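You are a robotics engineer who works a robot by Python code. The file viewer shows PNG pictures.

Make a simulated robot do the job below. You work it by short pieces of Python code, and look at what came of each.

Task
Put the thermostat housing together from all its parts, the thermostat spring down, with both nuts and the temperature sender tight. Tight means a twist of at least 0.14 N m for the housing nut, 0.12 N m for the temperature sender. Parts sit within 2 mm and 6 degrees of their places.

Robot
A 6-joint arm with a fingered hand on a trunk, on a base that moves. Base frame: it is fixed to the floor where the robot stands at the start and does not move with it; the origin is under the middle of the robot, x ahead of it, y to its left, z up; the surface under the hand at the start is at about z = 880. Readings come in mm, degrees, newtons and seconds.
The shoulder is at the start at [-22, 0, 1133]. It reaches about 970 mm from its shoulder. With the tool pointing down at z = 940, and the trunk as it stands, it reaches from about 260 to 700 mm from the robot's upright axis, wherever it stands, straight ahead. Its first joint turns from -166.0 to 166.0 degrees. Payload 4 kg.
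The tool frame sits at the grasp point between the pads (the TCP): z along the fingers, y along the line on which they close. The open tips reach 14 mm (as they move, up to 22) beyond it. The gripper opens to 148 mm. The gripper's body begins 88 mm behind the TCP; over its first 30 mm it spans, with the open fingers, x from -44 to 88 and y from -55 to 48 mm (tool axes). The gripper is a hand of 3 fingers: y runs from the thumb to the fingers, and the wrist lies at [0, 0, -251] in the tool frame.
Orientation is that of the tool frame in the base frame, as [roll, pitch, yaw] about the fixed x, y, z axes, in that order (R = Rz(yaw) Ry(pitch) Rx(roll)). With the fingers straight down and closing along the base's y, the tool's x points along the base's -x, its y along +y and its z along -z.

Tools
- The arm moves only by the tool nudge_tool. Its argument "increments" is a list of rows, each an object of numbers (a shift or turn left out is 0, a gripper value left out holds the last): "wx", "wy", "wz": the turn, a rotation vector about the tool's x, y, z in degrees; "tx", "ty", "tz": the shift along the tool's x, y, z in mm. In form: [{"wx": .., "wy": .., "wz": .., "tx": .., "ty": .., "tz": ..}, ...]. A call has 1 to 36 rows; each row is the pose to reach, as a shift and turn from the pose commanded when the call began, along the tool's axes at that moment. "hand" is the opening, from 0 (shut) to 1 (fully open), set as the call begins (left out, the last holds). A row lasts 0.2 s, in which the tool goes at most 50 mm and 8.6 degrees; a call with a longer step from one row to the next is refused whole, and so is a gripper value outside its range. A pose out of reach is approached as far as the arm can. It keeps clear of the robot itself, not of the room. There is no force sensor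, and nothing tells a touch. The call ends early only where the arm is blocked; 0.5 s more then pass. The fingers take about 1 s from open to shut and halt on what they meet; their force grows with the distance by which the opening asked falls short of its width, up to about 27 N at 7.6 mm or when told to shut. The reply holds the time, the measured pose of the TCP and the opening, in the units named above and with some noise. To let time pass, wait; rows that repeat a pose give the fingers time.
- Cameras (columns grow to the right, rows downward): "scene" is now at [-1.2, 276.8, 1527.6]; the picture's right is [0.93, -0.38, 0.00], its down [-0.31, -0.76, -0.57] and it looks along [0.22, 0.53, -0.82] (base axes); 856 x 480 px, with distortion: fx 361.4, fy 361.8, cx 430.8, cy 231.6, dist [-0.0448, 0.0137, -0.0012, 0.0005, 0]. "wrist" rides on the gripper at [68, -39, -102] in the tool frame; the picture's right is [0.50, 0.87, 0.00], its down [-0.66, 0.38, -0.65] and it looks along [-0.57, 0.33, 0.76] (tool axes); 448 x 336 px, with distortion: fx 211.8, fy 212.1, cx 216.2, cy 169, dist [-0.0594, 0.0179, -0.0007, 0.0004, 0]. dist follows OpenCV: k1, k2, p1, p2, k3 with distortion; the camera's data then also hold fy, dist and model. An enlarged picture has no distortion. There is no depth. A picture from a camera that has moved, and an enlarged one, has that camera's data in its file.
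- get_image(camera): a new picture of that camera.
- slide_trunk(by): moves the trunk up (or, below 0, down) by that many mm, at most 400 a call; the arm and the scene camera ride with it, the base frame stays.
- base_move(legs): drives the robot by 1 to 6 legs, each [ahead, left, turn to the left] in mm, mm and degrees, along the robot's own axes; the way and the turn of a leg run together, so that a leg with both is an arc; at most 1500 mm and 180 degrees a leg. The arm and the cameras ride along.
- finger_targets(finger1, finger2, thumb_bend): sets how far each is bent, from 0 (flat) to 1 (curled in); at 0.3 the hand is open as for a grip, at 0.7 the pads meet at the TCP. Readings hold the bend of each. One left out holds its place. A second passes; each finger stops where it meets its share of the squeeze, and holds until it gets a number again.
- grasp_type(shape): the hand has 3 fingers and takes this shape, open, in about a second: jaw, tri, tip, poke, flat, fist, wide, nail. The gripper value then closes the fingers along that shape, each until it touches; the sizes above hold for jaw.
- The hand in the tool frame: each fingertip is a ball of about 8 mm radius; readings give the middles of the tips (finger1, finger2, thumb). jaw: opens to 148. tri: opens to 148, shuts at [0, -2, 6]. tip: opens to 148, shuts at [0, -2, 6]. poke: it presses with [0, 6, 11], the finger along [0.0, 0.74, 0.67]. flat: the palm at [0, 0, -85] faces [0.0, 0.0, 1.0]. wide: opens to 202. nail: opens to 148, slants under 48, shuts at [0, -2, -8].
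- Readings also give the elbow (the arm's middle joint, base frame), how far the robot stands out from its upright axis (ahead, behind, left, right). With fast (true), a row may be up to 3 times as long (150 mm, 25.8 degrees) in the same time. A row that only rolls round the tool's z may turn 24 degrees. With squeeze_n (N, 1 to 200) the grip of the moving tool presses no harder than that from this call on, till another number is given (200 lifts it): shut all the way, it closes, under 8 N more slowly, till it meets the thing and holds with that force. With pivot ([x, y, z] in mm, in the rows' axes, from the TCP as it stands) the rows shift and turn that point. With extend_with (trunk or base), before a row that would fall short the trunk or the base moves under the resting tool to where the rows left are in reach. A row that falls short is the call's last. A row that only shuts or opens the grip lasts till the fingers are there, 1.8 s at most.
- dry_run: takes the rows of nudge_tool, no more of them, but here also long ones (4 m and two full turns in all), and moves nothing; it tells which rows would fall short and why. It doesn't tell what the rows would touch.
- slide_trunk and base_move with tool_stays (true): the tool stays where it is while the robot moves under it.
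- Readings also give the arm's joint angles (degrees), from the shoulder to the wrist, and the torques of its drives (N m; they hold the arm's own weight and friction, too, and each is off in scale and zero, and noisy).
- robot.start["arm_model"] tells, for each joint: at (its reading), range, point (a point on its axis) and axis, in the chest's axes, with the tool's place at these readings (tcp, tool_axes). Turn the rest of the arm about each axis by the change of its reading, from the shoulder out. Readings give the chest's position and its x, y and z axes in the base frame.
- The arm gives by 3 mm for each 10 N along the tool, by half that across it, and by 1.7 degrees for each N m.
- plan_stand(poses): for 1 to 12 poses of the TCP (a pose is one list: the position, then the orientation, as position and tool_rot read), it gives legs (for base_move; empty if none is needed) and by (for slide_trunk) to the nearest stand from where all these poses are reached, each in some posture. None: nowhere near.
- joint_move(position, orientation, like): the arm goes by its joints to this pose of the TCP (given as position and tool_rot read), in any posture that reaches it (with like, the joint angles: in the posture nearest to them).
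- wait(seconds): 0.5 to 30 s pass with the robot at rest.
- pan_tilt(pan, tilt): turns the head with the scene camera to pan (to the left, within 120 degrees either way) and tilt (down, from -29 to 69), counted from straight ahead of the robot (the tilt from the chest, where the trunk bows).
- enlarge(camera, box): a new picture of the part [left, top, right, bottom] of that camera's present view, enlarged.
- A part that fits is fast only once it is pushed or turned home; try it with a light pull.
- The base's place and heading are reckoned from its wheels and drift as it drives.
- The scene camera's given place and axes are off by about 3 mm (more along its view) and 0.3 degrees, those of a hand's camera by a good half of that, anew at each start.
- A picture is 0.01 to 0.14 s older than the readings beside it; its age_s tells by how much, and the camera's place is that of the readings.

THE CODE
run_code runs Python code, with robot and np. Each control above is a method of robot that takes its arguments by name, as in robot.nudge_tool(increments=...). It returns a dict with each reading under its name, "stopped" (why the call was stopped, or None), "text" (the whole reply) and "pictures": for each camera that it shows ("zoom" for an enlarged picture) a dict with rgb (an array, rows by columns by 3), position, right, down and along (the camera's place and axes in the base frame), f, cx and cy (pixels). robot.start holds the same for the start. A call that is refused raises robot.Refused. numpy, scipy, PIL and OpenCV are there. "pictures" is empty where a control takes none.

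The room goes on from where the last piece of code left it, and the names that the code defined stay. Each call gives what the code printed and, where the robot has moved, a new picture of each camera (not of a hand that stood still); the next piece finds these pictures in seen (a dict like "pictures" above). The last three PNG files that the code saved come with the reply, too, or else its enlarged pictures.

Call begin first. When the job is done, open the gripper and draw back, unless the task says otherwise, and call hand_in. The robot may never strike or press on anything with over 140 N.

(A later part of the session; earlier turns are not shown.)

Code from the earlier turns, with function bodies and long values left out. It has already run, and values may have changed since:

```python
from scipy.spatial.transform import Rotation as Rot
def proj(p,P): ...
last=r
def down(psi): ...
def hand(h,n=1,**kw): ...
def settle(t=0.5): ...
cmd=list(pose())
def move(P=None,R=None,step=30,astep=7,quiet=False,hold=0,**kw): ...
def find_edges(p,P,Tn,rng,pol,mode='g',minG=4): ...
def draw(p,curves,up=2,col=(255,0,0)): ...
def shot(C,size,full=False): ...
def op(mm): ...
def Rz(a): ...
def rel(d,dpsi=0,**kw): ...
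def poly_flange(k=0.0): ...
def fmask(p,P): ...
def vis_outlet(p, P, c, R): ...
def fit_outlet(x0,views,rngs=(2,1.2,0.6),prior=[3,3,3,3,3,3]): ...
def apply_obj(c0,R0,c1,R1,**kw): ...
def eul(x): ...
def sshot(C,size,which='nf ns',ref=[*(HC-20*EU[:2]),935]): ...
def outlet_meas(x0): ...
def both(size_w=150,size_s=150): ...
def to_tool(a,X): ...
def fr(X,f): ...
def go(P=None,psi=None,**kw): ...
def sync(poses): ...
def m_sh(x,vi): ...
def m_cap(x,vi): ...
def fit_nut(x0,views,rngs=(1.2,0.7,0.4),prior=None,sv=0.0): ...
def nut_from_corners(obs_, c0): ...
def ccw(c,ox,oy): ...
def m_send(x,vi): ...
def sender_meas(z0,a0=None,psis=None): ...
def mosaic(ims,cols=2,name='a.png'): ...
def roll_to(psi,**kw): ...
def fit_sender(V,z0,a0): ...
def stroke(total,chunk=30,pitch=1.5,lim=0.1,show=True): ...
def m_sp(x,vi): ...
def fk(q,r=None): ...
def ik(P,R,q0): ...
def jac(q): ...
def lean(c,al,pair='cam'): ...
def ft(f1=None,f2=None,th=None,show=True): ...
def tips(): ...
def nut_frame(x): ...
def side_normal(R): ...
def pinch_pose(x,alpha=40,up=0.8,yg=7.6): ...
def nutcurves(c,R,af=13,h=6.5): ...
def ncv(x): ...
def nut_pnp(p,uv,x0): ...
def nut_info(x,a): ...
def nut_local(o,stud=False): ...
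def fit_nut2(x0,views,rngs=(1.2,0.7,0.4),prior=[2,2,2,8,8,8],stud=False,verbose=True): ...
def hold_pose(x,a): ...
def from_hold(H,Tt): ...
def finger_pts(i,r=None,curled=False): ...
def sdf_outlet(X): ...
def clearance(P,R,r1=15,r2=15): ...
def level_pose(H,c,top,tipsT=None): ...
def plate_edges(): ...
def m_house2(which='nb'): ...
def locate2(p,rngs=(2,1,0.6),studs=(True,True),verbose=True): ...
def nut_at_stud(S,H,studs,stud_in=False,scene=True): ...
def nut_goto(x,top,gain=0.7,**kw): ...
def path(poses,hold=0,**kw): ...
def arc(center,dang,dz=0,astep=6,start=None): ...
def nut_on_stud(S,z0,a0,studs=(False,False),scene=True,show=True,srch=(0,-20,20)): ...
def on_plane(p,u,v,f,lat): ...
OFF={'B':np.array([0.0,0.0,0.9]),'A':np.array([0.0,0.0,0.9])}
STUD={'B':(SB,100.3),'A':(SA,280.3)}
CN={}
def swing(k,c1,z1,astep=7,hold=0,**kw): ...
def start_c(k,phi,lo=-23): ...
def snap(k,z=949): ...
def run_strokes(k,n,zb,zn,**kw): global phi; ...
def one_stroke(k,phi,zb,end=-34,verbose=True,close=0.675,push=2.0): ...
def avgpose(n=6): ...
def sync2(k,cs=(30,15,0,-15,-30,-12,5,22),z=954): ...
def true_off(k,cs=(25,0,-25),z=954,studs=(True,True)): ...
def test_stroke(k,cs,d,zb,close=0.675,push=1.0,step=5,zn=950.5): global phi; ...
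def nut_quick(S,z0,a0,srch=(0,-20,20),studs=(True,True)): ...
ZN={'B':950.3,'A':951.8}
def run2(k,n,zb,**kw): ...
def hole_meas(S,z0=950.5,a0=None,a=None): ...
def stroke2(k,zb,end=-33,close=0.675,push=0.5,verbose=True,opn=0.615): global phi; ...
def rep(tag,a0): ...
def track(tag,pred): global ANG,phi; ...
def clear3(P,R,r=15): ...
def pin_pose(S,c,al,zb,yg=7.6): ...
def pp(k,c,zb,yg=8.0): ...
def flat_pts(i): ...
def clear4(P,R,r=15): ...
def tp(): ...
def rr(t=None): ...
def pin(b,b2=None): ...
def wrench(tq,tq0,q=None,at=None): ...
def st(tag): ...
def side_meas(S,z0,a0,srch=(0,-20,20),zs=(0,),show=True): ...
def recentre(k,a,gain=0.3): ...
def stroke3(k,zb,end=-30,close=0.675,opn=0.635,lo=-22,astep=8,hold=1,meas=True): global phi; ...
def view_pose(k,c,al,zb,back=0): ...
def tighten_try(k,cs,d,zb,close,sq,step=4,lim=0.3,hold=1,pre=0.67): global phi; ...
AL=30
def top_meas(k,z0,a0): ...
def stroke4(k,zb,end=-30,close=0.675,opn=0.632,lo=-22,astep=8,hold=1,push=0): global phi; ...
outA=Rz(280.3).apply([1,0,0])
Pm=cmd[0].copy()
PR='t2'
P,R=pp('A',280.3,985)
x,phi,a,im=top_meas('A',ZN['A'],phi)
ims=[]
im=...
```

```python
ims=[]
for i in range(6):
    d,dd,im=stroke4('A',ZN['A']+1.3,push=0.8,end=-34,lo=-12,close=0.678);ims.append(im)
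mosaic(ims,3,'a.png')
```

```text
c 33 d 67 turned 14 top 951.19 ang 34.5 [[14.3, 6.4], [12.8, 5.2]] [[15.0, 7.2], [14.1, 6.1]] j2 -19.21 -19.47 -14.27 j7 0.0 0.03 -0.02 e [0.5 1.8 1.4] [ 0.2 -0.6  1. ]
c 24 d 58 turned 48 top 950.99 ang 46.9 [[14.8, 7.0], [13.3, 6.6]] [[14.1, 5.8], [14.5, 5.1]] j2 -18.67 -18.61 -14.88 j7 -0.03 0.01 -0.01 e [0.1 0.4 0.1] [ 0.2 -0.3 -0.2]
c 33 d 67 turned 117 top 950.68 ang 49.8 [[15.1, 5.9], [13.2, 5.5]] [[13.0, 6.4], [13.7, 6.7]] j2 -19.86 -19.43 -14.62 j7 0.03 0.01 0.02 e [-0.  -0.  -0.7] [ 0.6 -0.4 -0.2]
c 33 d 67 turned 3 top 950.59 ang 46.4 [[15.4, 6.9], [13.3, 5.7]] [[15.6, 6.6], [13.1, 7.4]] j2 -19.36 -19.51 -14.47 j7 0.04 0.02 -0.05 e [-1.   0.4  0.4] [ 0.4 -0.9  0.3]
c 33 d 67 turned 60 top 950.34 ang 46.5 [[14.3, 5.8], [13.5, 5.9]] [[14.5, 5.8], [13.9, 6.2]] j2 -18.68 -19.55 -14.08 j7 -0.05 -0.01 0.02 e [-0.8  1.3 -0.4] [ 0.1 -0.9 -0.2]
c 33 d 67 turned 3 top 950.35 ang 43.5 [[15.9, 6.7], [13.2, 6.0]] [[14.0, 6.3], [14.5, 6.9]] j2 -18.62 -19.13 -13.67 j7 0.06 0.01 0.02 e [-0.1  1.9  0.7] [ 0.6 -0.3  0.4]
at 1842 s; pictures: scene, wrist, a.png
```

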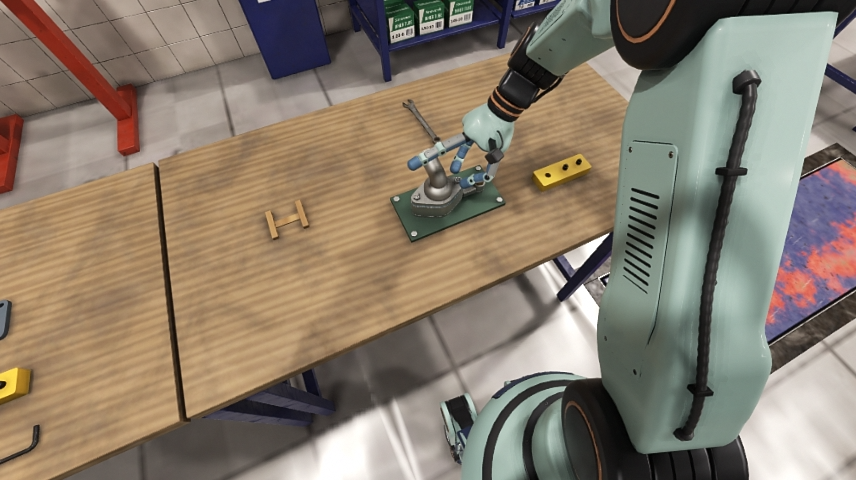

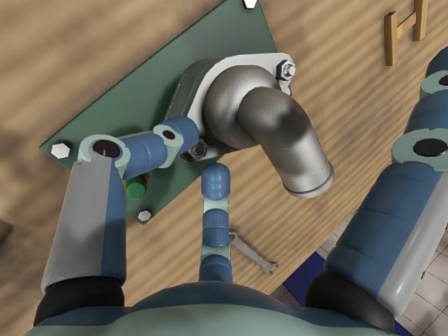

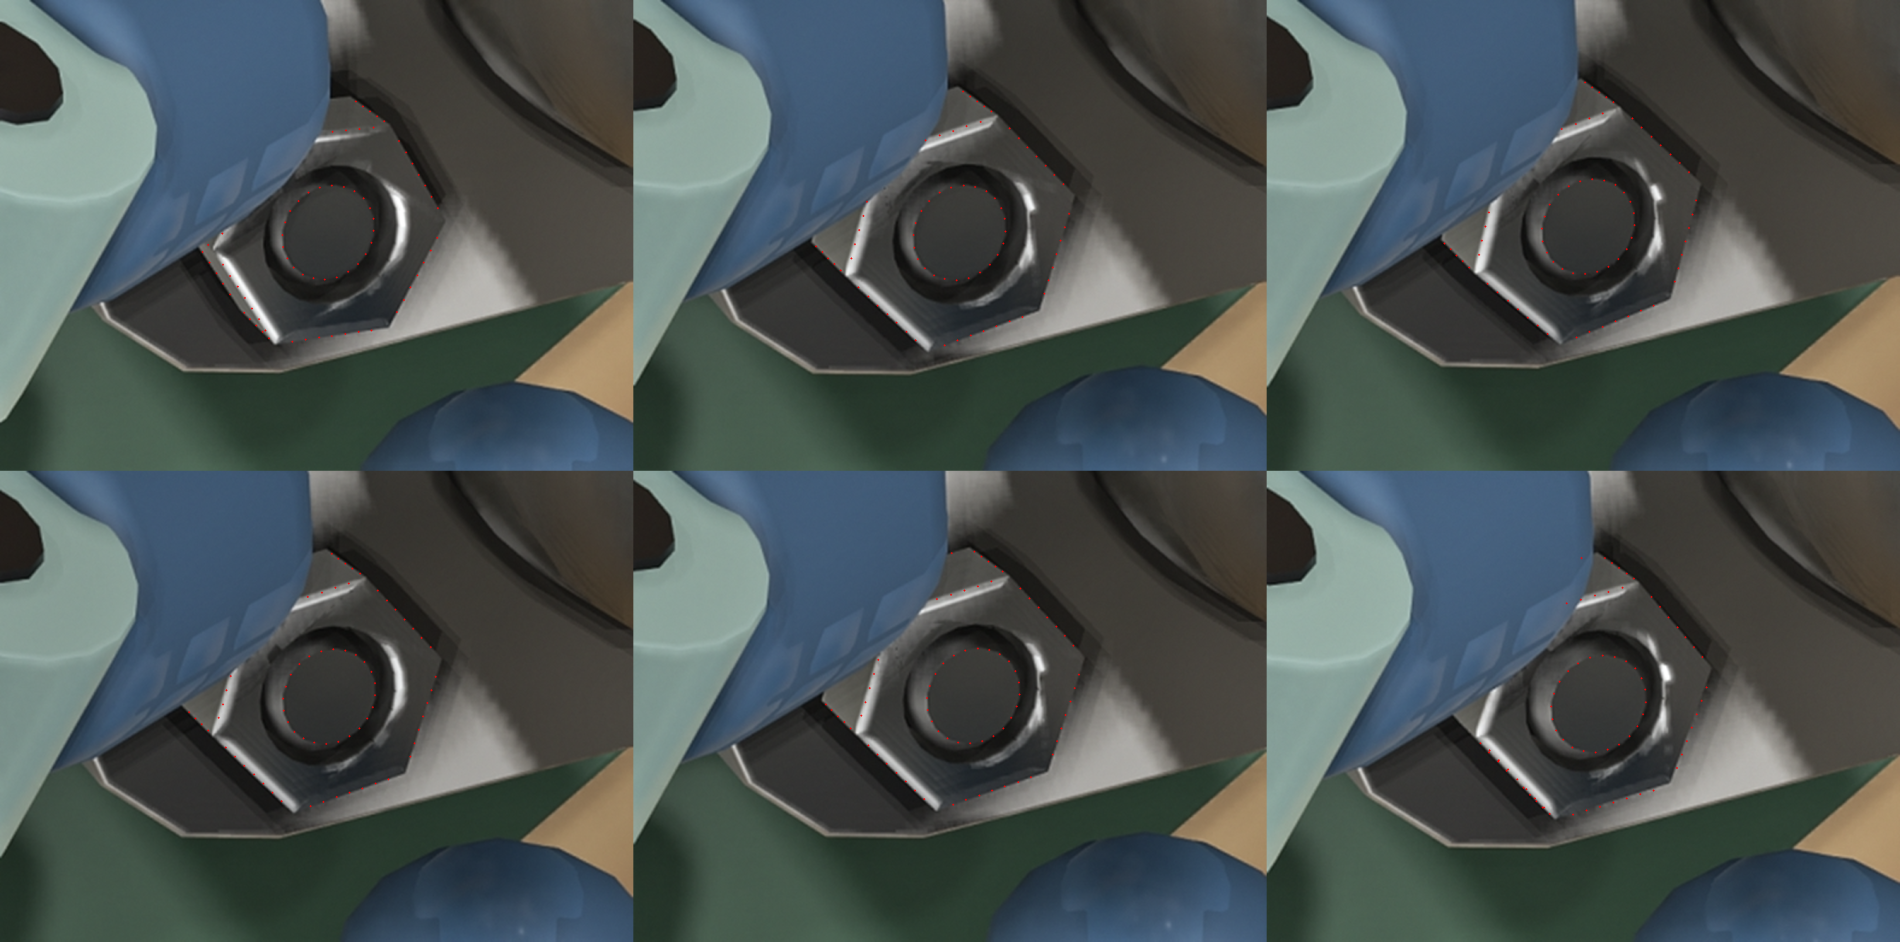

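```python
ims=[]
for i in range(12):
    d,dd,im=stroke4('A',max(ZN['A']+1.2,949.4),push=0.8 if ZN['A']>948.3 else 0,end=-34,lo=-12,close=0.678);ims.append(im)
mosaic(ims[-6:],3,'a.png')
```

```text
c 33 d 67 turned 117 top 949.93 ang 46.0 [[15.1, 6.7], [13.8, 6.2]] [[13.7, 6.2], [14.0, 5.7]] j2 -19.22 -18.89 -14.1 j7 0.0 -0.01 -0.04 e [ 0.2 -0.4 -0.3] [ 0.3 -1.   0.2]
c 33 d 67 turned 63 top 949.79 ang 42.8 [[15.0, 6.1], [13.5, 7.1]] [[14.5, 5.7], [13.5, 6.7]] j2 -19.15 -19.49 -14.23 j7 0.01 0.0 -0.07 e [ 0.7 -0.7 -0.1] [-0.  -0.8  0.4]
c 33 d 67 turned 57 top 949.59 ang 45.6 [[14.0, 6.5], [12.8, 6.0]] [[13.4, 6.7], [12.5, 5.1]] j2 -19.32 -19.41 -13.86 j7 0.0 -0.01 -0.04 e [0.2 0.7 1.7] [ 0.2 -0.8  0.6]
c 33 d 67 turned 58 top 949.31 ang 47.7 [[15.8, 7.3], [13.7, 5.9]] [[12.0, 5.7], [13.9, 6.8]] j2 -18.56 -19.6 -13.79 j7 0.0 -0.01 -0.03 e [ 0.3  0.5 -1. ] [ 0.7 -0.6 -0.2]
c 33 d 67 turned -45 top 949.45 ang 33.1 [[15.3, 6.3], [13.8, 6.1]] [[13.2, 6.1], [13.8, 6.1]] j2 -18.9 -19.16 -12.82 j7 -0.03 0.02 -0.06 e [ 0.3  0.9 -0.3] [ 0.5 -0.6 -0.2]
c 23 d 57 turned 43 top 949.31 ang 49.6 [[15.0, 7.4], [13.7, 6.0]] [[12.7, 6.6], [14.4, 6.1]] j2 -18.64 -18.92 -14.14 j7 -0.02 0.04 -0.03 e [1.4 0.6 0.8] [ 0.4 -0.8  0.3]
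c 33 d 67 turned -14 top 949.37 ang 3.2 [[15.5, 6.1], [14.2, 5.9]] [[13.7, 5.7], [14.4, 5.7]] j2 -19.0 -19.14 -15.18 j7 0.01 0.0 0.01 e [-0.   0.6  0.4] [ 0.1 -1.1  0. ]
c -7 d 27 turned 0 top 949.38 ang 2.8 [[15.2, 6.0], [14.1, 6.3]] [[14.4, 6.1], [13.0, 5.8]] j2 -16.66 -16.81 -14.86 j7 -0.02 0.01 0.01 e [ 0.5 -0.8 -0.4] [ 0.3 -0.9 -0.2]
c -8 d 26 turned 14 top 949.37 ang 48.7 [[15.0, 6.4], [13.6, 7.2]] [[12.6, 5.4], [13.9, 5.0]] j2 -16.78 -17.25 -14.42 j7 -0.02 -0.02 0.0 e [-0.4  0.8  0.9] [ 0.2 -0.5  0.1]
c 33 d 67 turned -21 top 949.40 ang 10.0 [[14.7, 6.4], [13.0, 6.3]] [[14.6, 6.5], [14.7, 7.3]] j2 -19.37 -19.24 -13.39 j7 0.0 0.02 0.02 e [ 0.5  0.1 -0.5] [ 0.5 -0.8  0.1]
c -0 d 34 turned 6 top 949.35 ang 3.9 [[15.7, 6.7], [13.4, 5.9]] [[13.3, 6.2], [14.2, 6.5]] j2 -17.0 -17.61 -14.66 j7 -0.02 0.0 -0.02 e [0.1 0.4 0.5] [ 0.9 -0.5 -0. ]
c -6 d 28 turned -16 top 949.43 ang 20.0 [[15.4, 5.9], [13.3, 6.2]] [[14.2, 5.3], [13.0, 6.0]] j2 -16.57 -17.13 -14.53 j7 -0.05 -0.06 -0.05 e [-0.2 -0.  -0.3] [ 0.6 -0.3 -0.3]
at 1950 s; pictures: scene, wrist, a.png
```

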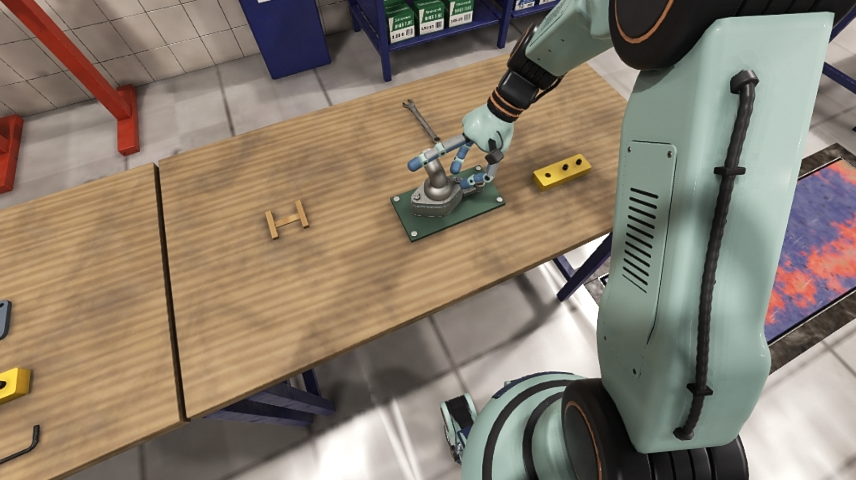

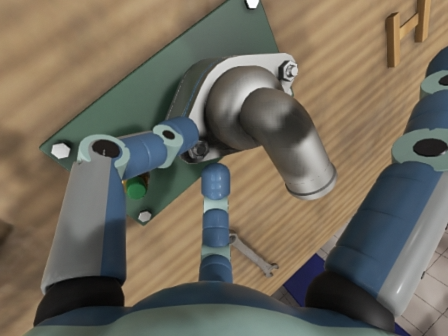

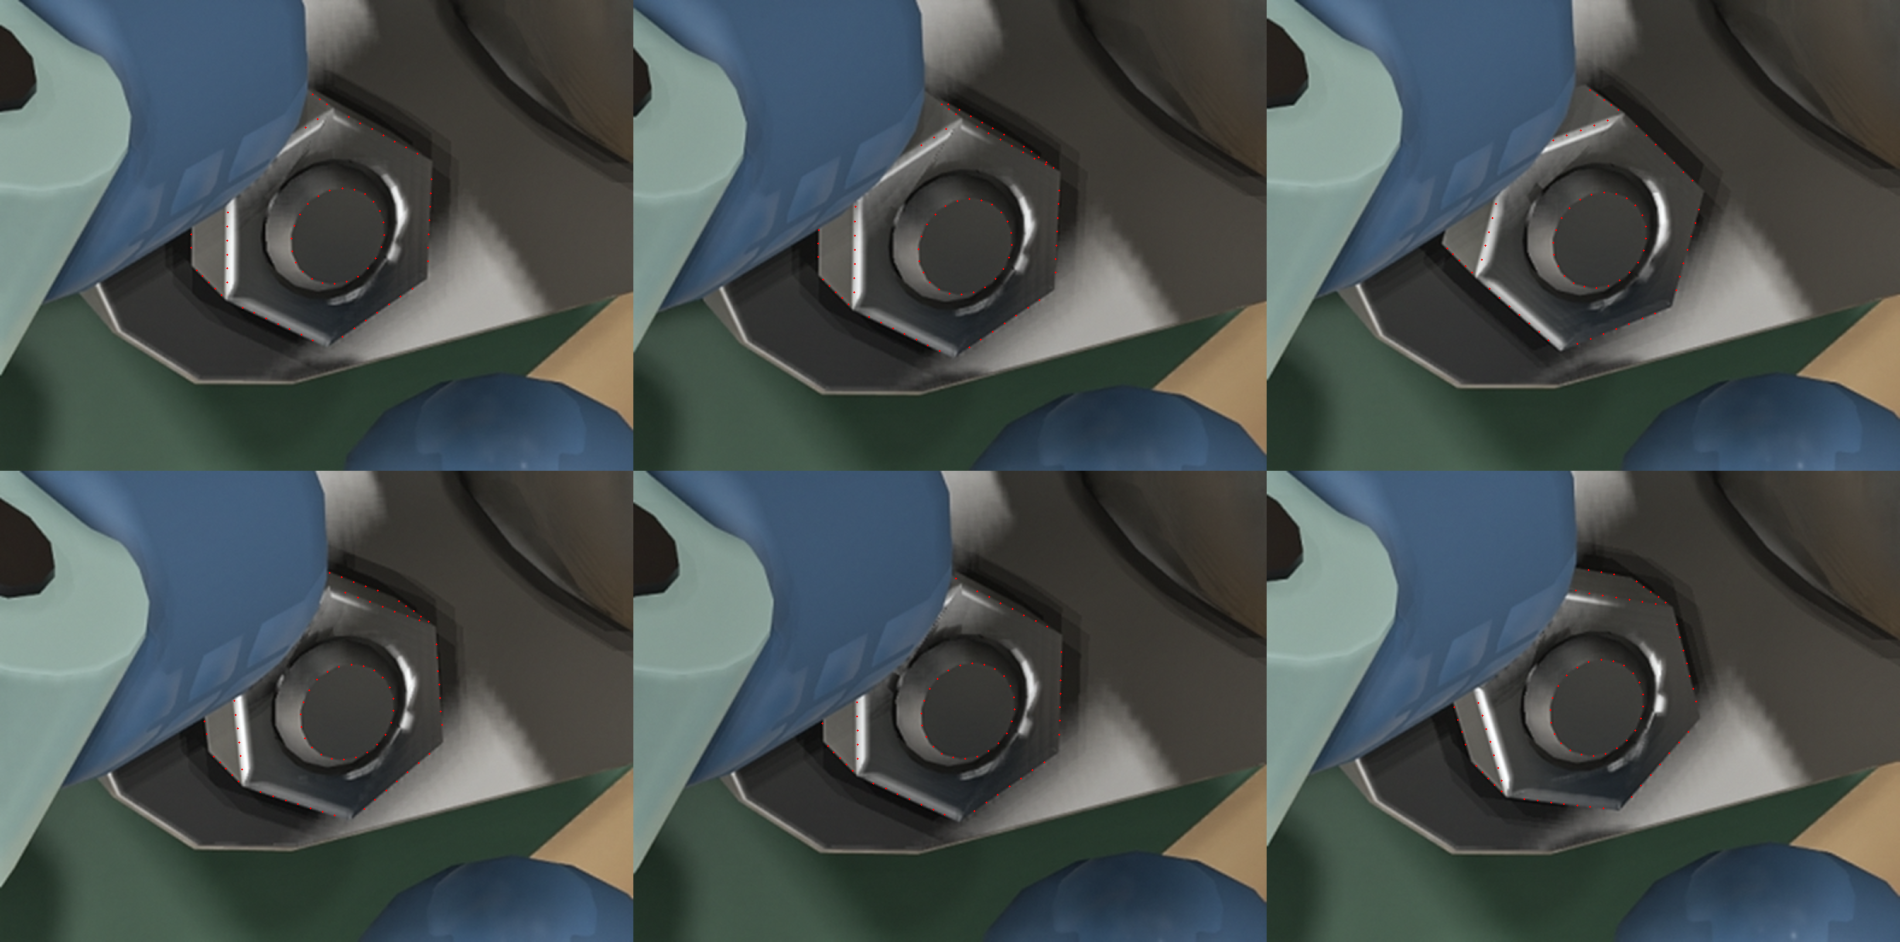

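```python
ims=[]
for i in range(4):
    d,dd,im=stroke4('A',ZN['A']+1.8,push=0.8,end=-30,lo=-12,close=0.688);ims.append(im)
mosaic(ims[-6:],2,'a.png')
```

```text
c 10 d 40 turned 16 top 949.38 ang 3.8 [[15.0, 6.9], [12.2, 6.1]] [[10.9, 5.6], [11.0, 5.4]] j2 -17.91 -17.91 -12.89 j7 -0.04 0.0 -0.03 e [-0.8  1.2  1.3] [ 0.5 -0.6  0.5]
c -7 d 23 turned -60 top 949.49 ang 4.1 [[17.8, 7.4], [14.7, 7.1]] [[11.3, 6.8], [8.9, 4.6]] j2 -16.78 -16.55 -13.33 j7 -0.04 -0.04 -0.02 e [0.8 0.4 0. ] [ 0.1 -0.   0. ]
c -6 d 24 turned 1 top 949.44 ang 2.6 [[15.8, 6.9], [12.5, 6.0]] [[13.4, 7.2], [17.5, 8.1]] j2 -16.75 -17.33 -12.53 j7 -0.04 0.02 0.0 e [-0.5  1.3 -0.3] [ 0.4 -0.1  0. ]
c -8 d 22 turned -2 top 949.41 ang 4.7 [[15.3, 7.2], [11.9, 6.1]] [[11.3, 4.6], [13.0, 5.8]] j2 -16.74 -16.15 -13.5 j7 -0.04 0.02 0.03 e [ 0.1  1.7 -0.9] [ 0.3 -0.  -0. ]
at 1982 s; pictures: scene, wrist, a.png
```

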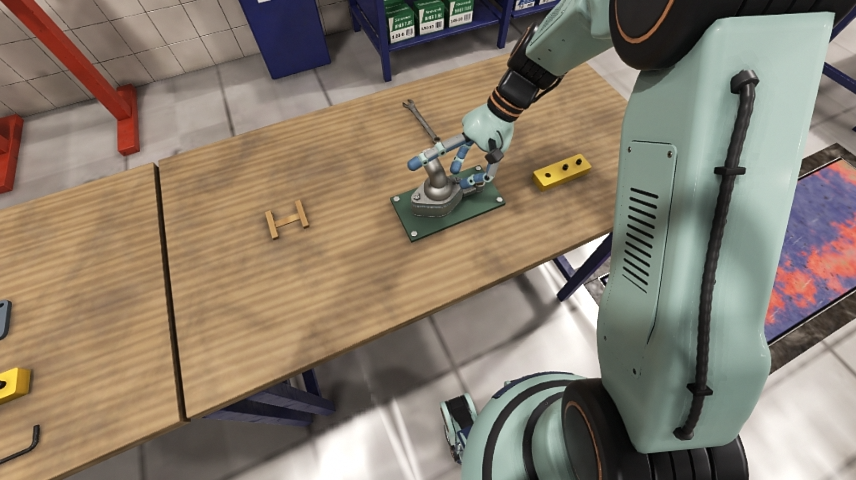

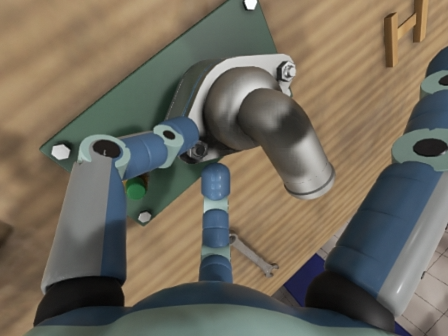

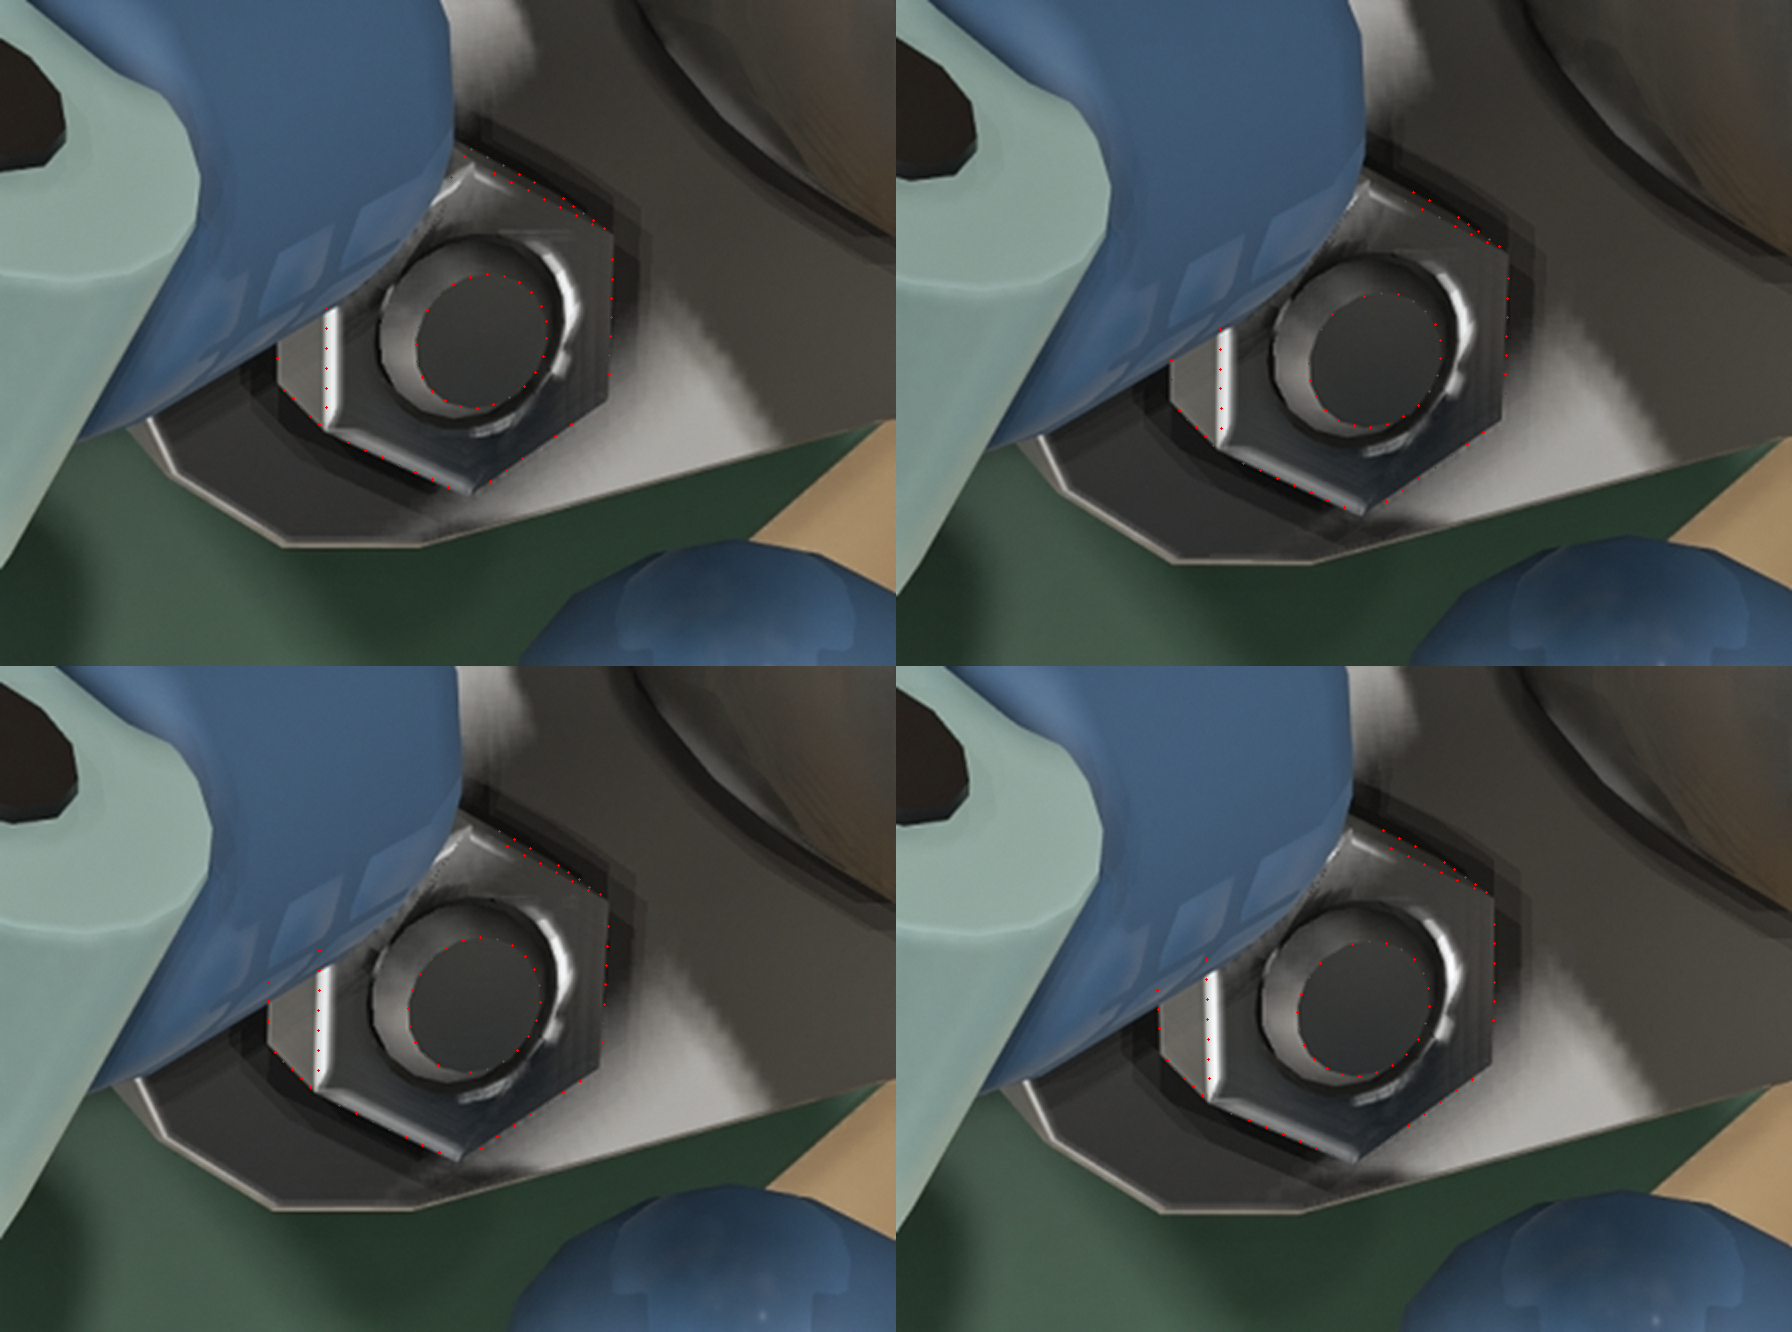

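```python
k='A';S,c0=STUD[k];ims=[]
def look(tag):
    a=shot([*S[:2],948],30);best=None
    for a0 in (0,20,40):
        x,cv=fit_nut2(np.r_[S[:2],ZN[k],0,0,a0],[a],stud=True,prior=[1,1,.1,.2,.2,15],verbose=False);sc=0
        for P,Tn,pol,mode in cv[0]:
            e,nr,ok,s_=find_edges(a,P,Tn,0.5,pol,mode);sc+=((np.abs(((proj(a,P)-e)*nr).sum(1)/s_)<0.12)&ok).sum()
        if best is None or sc>best[0]: best=(sc,x,cv)
    ang=Rot.from_rotvec(best[1][3:],degrees=True).as_euler('xyz',degrees=True)[2]%60
    print(tag,'hand',round((CN[k][0]+90)%60),'nut',round(ang,1),best[0],tp(),last['joint torques'],(np.array(last['position'])-cmd[0]).round(1));ims.append(a['rgb'])
zb=951.3;cs=c0+5
swing(k,cs,zb+4);swing(k,cs,zb,hold=1);look('open')
pin(0.665);settle(0.6);look('closed')
for dc in (8,16,24,32):
    swing(k,cs-dc,zb,hold=1);look(dc)
pin(0.65);look('0.65');pin(0.632);look('open')
swing(k,c0,zb+7,hold=1)
mosaic(ims,4,'a.png')
```

```text
open hand 15 nut 4.3 60 [[19.8, 5.0], [20.7, 6.1]] [0.97, -17.6, 0.04, -4.12, 0.33, 0.35, -0.02] [0.5 1.1 0.4]
closed hand 15 nut 4.6 25 [[14.9, 5.9], [15.6, 6.3]] [0.56, -17.56, -0.14, -4.25, 0.35, 0.46, -0.01] [0.5 0.9 0.7]
8 hand 7 nut 4.2 25 [[15.9, 6.0], [16.1, 6.3]] [0.8, -16.32, -0.05, -4.01, 0.1, 0.59, -0.01] [0.4 1.5 0.9]
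16 hand 59 nut 4.8 27 [[14.7, 5.9], [16.1, 6.3]] [1.17, -16.78, -0.14, -4.17, 0.33, 0.3, -0.02] [-0.8  0.3 -0.8]
24 hand 51 nut 5.6 23 [[14.7, 5.9], [15.4, 5.8]] [0.73, -15.64, 0.05, -4.45, 0.16, 0.39, -0.04] [-0.3 -0.2  0.5]
32 hand 43 nut 6.0 19 [[14.7, 5.9], [14.1, 6.1]] [0.55, -14.46, 0.02, -4.08, 0.12, 0.18, -0.04] [-0.3  0.6 -0.2]
0.65 hand 43 nut 5.4 29 [[16.5, 5.9], [16.8, 6.2]] [0.35, -14.89, -0.09, -3.38, 0.26, 0.49, 0.0] [ 0.1  0.6 -0.6]
open hand 43 nut 5.9 47 [[19.4, 5.8], [20.6, 6.7]] [0.85, -14.61, -0.06, -4.23, 0.26, -0.01, -0.03] [-0.5  0.7 -0.1]
at 1993 s; pictures: scene, wrist, a.png
```

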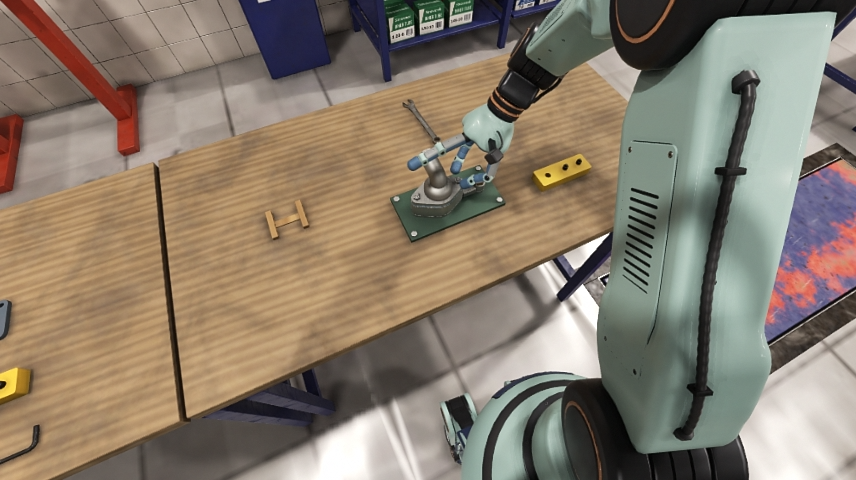

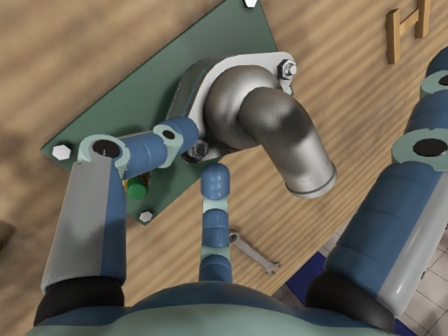

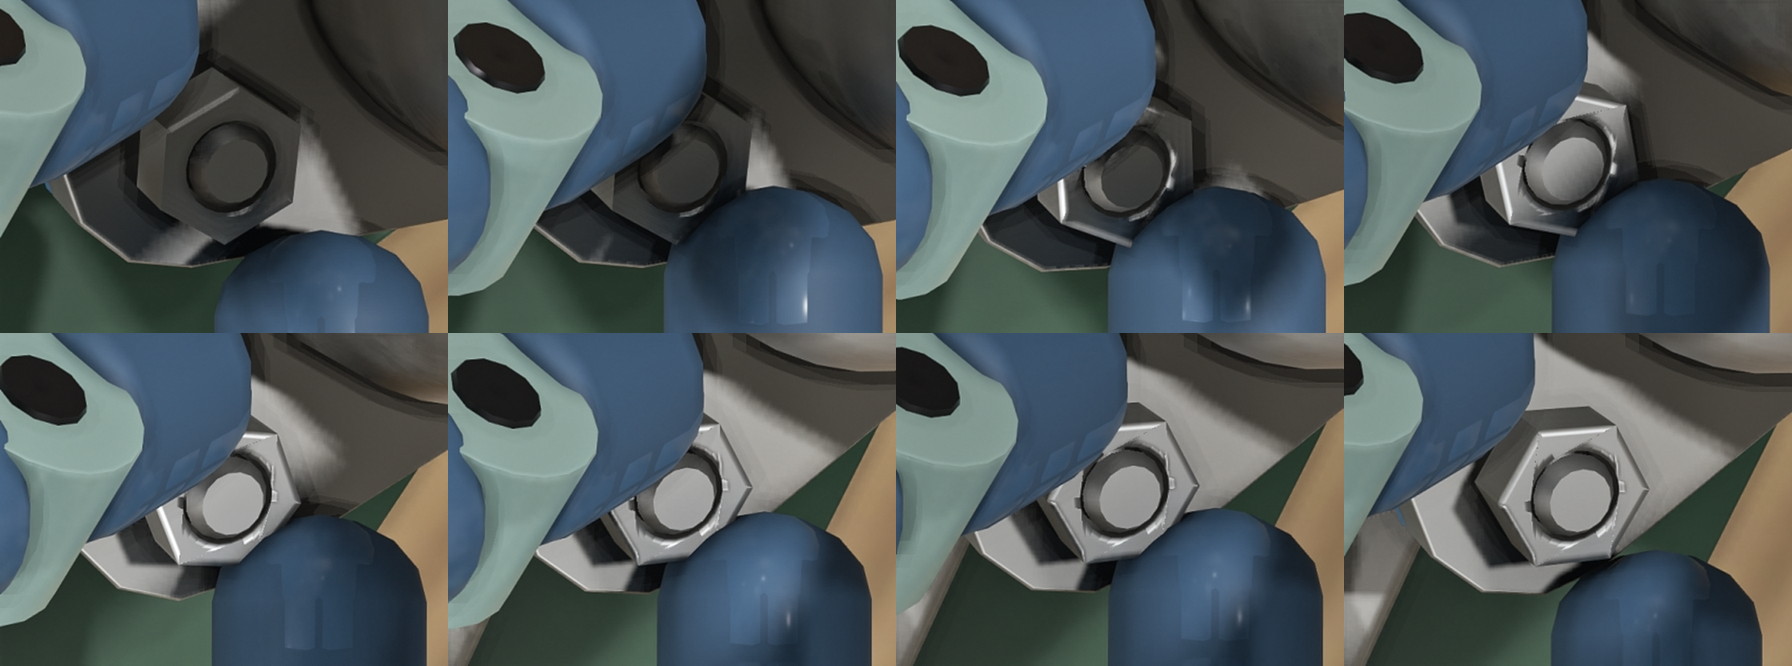

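```python
ims=[]
zb=950.6;cs=c0-14
swing(k,cs,zb+4);swing(k,cs,zb+0.8,hold=1);look('open')
pin(0.678);swing(k,cs,zb,hold=1);look('closed')
for c in (-2,10,22,10,-2,-14,-26,-34):
    swing(k,c0+c,zb,hold=1);look(c)
pin(0.632);look('open')
swing(k,c0,zb+7,hold=1)
mosaic(ims,4,'a.png')
```

```text
open hand 56 nut 5.6 58 [[20.9, 6.0], [20.6, 6.7]] [0.67, -16.47, -0.1, -4.2, 0.37, 0.22, -0.04] [ 0.5 -0.2  1.6]
closed hand 56 nut 5.2 10 [[13.4, 5.8], [12.1, 5.5]] [1.15, -15.08, -0.01, -3.53, -0.02, 0.07, 0.02] [0.  2.1 2.6]
-2 hand 8 nut 6.0 25 [[15.1, 6.6], [17.0, 5.4]] [0.49, -16.09, 0.05, -3.88, 0.15, 0.23, 0.03] [0.6 0.3 1.2]
10 hand 20 nut 11.7 17 [[14.3, 5.5], [13.6, 5.7]] [0.83, -17.97, -0.13, -4.31, 0.31, 0.42, 0.02] [0.3 2.8 1. ]
22 hand 32 nut 1.5 13 [[14.3, 5.5], [13.0, 6.7]] [1.17, -18.72, 0.02, -4.58, 0.29, 0.01, 0.02] [0.3 1.6 1.1]
10 hand 20 nut 15.7 19 [[14.3, 5.5], [13.0, 6.7]] [1.36, -18.32, -0.07, -4.63, 0.21, 0.51, 0.01] [ 0.   0.3 -0.8]
-2 hand 8 nut 17.2 19 [[14.3, 5.5], [13.7, 6.6]] [0.95, -16.19, -0.06, -4.49, 0.31, -0.37, -0.05] [-0.1  0.2  0.6]
-14 hand 56 nut 15.9 15 [[14.3, 5.5], [13.7, 6.6]] [1.0, -15.95, -0.2, -4.75, 0.29, 0.22, -0.03] [0.4 0.3 1.6]
-26 hand 44 nut 15.2 9 [[14.3, 5.5], [13.2, 5.9]] [1.19, -15.6, -0.01, -4.58, 0.21, 0.19, -0.06] [1.1 0.9 0.1]
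-34 hand 36 nut 35.4 15 [[14.3, 5.5], [13.2, 6.2]] [0.9, -14.47, -0.04, -3.95, 0.24, 0.14, 0.01] [0.4 0.6 0.1]
open hand 36 nut 39.1 46 [[20.6, 5.5], [20.7, 5.9]] [0.35, -13.49, -0.12, -4.47, 0.13, -0.32, -0.02] [-1.   1.3  0.8]
at 2008 s; pictures: scene, wrist, a.png
```

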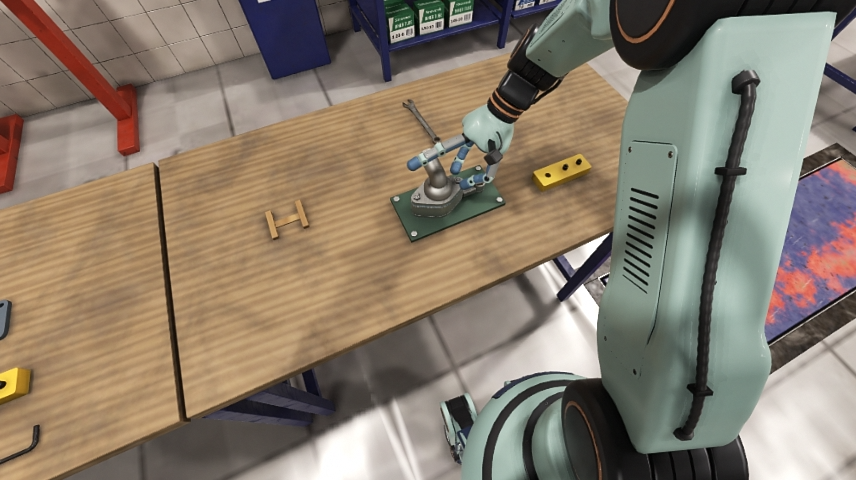

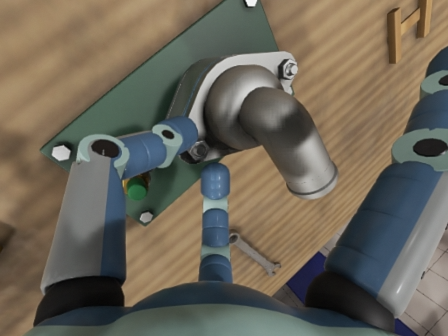

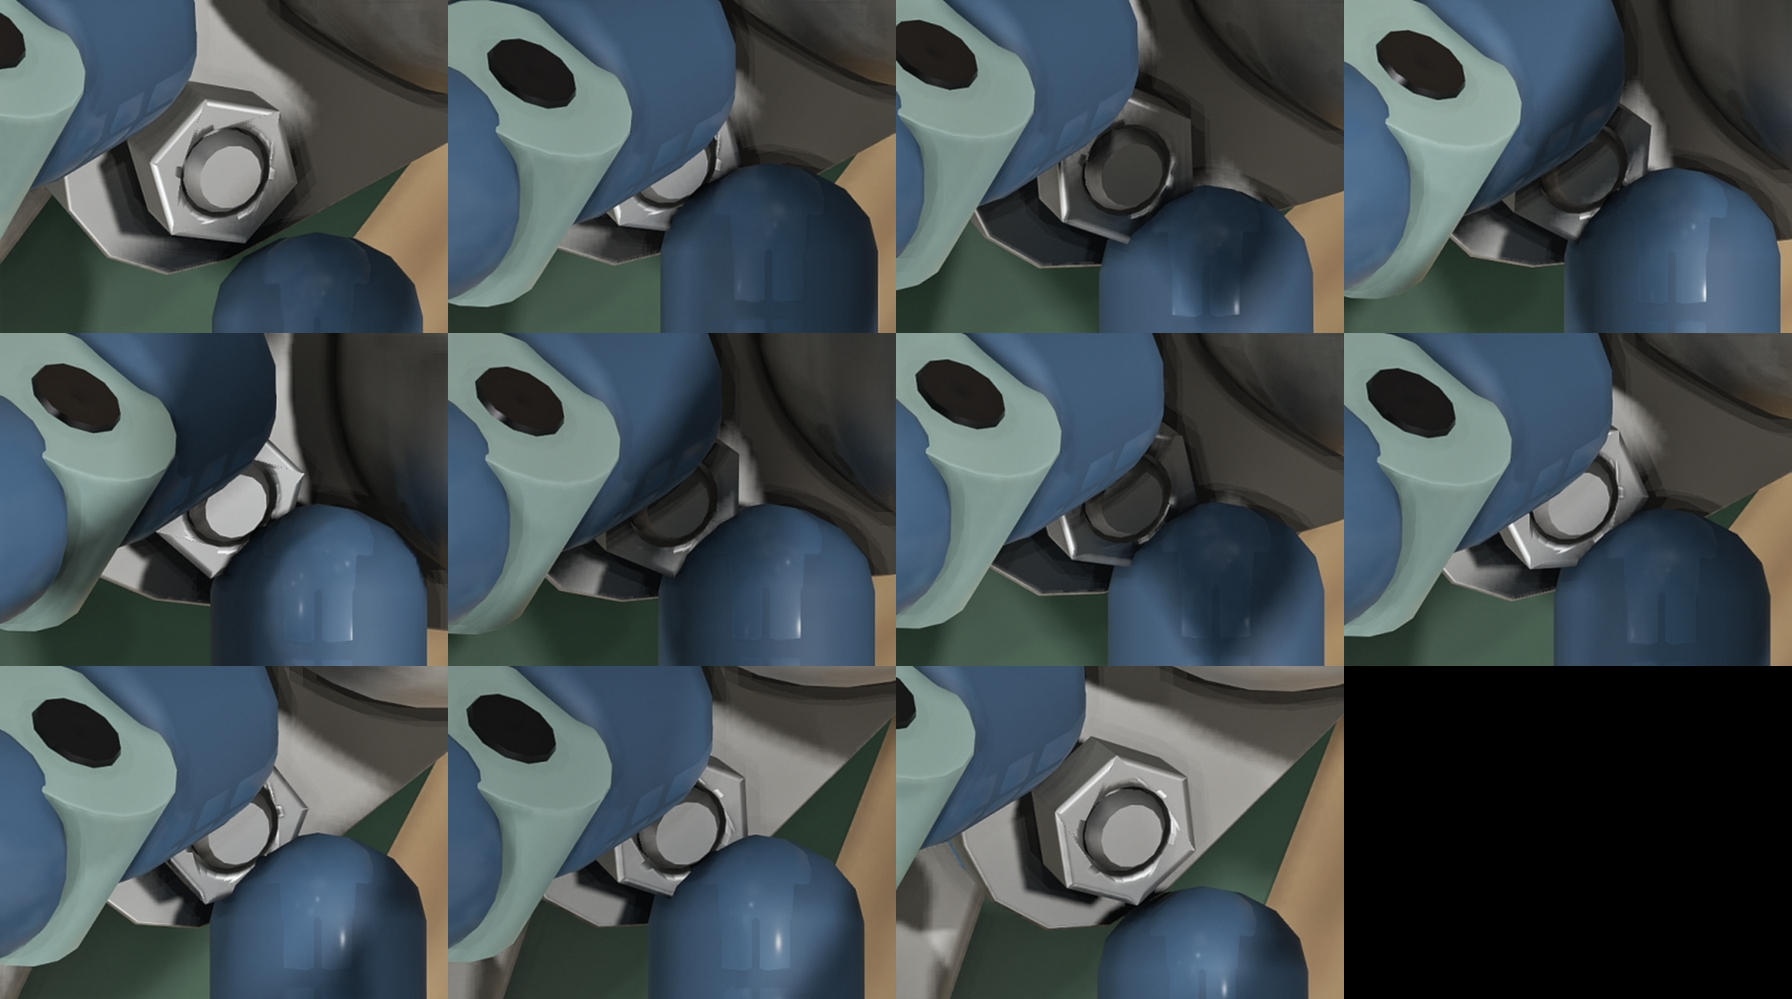

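```python
x,phi,a,im=top_meas('A',ZN['A'],phi);print(x,phi);PHI={'A':phi,'B':5.8};ZN['A']=x[2]
swing('A',280.3,972)
rel(outA*50+[0,0,80],step=15,quiet=True)
pin(0.5);r=hand(1,10,squeeze_n=25);settle(1);tips()
move(None,down(130.3),quiet=True)
go([520,430,1060],130,quiet=True)
VSP=[]
for P,psi in (([570,485,990],90),([600,480,990],180),([640,475,990],0),([660,472,980],90)):
    go(P,psi,astep=14,quiet=True,hold=2);settle();VSP.append(shot([615,478,882],210))
mosaic([draw(v,[]) for v in VSP],2,'a.png')
```

```text
[378.52 480.46 949.46   0.     0.01  39.61] 39.61147634906285
t 2015.7 bend [0.3, 0.3, 0.31] [[81.8, -0.3, 5.9], [81.7, -0.5, 6.4], [82.9, -0.4, 6.4]] 146.4
Traceback (most recent call last):
  File "code150", line 9, in <module>
    go(P,psi,astep=14,quiet=True,hold=2);settle();VSP.append(shot([615,478,882],210))
    ~~^^^^^^^^^^^^^^^^^^^^^^^^^^^^^^^^^^
  File "code61", line 7, in go
    return _go(P,psi,**kw)
  File "code41", line 11, in go
    r=move(P0+(P-P0)*k/n,down(p0+(psi-p0)*k/n),**kk)
  File "code15", line 14, in move
    r=upd(robot.nudge_tool(increments=rows+[rows[-1]]*hold,**kw))
          ~~~~~~~~~~~~~~~~^^^^^^^^^^^^^^^^^^^^^^^^^^^^^^^^^^^^^^
Refused: row 1 steps farther than a row can; nothing moved
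at 2018 s; pictures: scene, wrist, 2951_zoom.png
```

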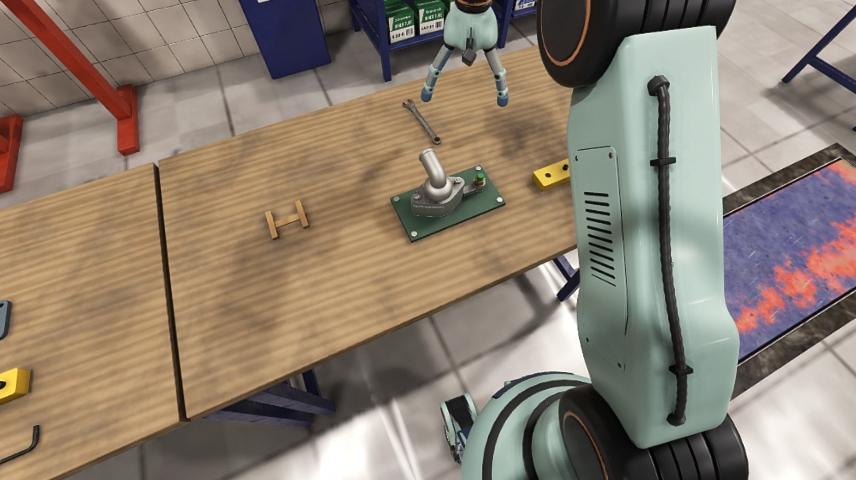

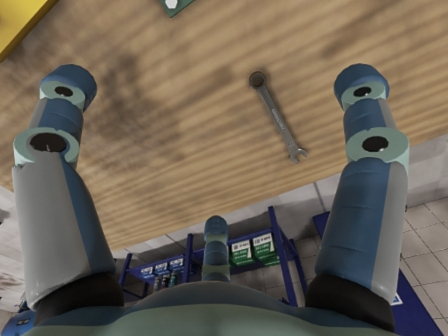

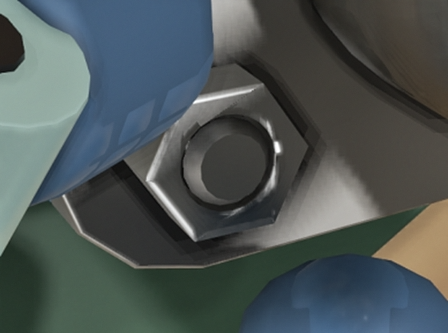

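```python
VSP=[]
for P,psi in (([580,485,990],90),([600,480,990],180),([630,475,990],0),([650,472,980],90)):
    go(P,psi,astep=8,quiet=True,hold=2);settle();VSP.append(shot([615,478,882],190))
mosaic([draw(v,[]) for v in VSP],2,'a.png')
```

```text
t 2028.2 pos [616.5, 478.0, 989.7] rot [180.0, 0.3, 75.0] err [-13.5   3.   -0.3] [-0.2   0.26 75.  ] open 146.4 stop None ['out of reach, approached as far as the arm can: row 3 (row 3: the arm is stretched; short by 4.0 mm and 7.0 degrees)']
t 2030.1 pos [618.0, 484.7, 987.1] rot [179.9, 0.3, 108.8] err [-32.   12.7   7.1] [-0.28 -0.15 18.8 ] open 146.4 stop None ['out of reach, approached as far as the arm can: row 5 (row 5: the arm is stretched; short by 2.0 mm and 4.0 degrees)']
at 2031 s; pictures: scene, wrist, a.png
```

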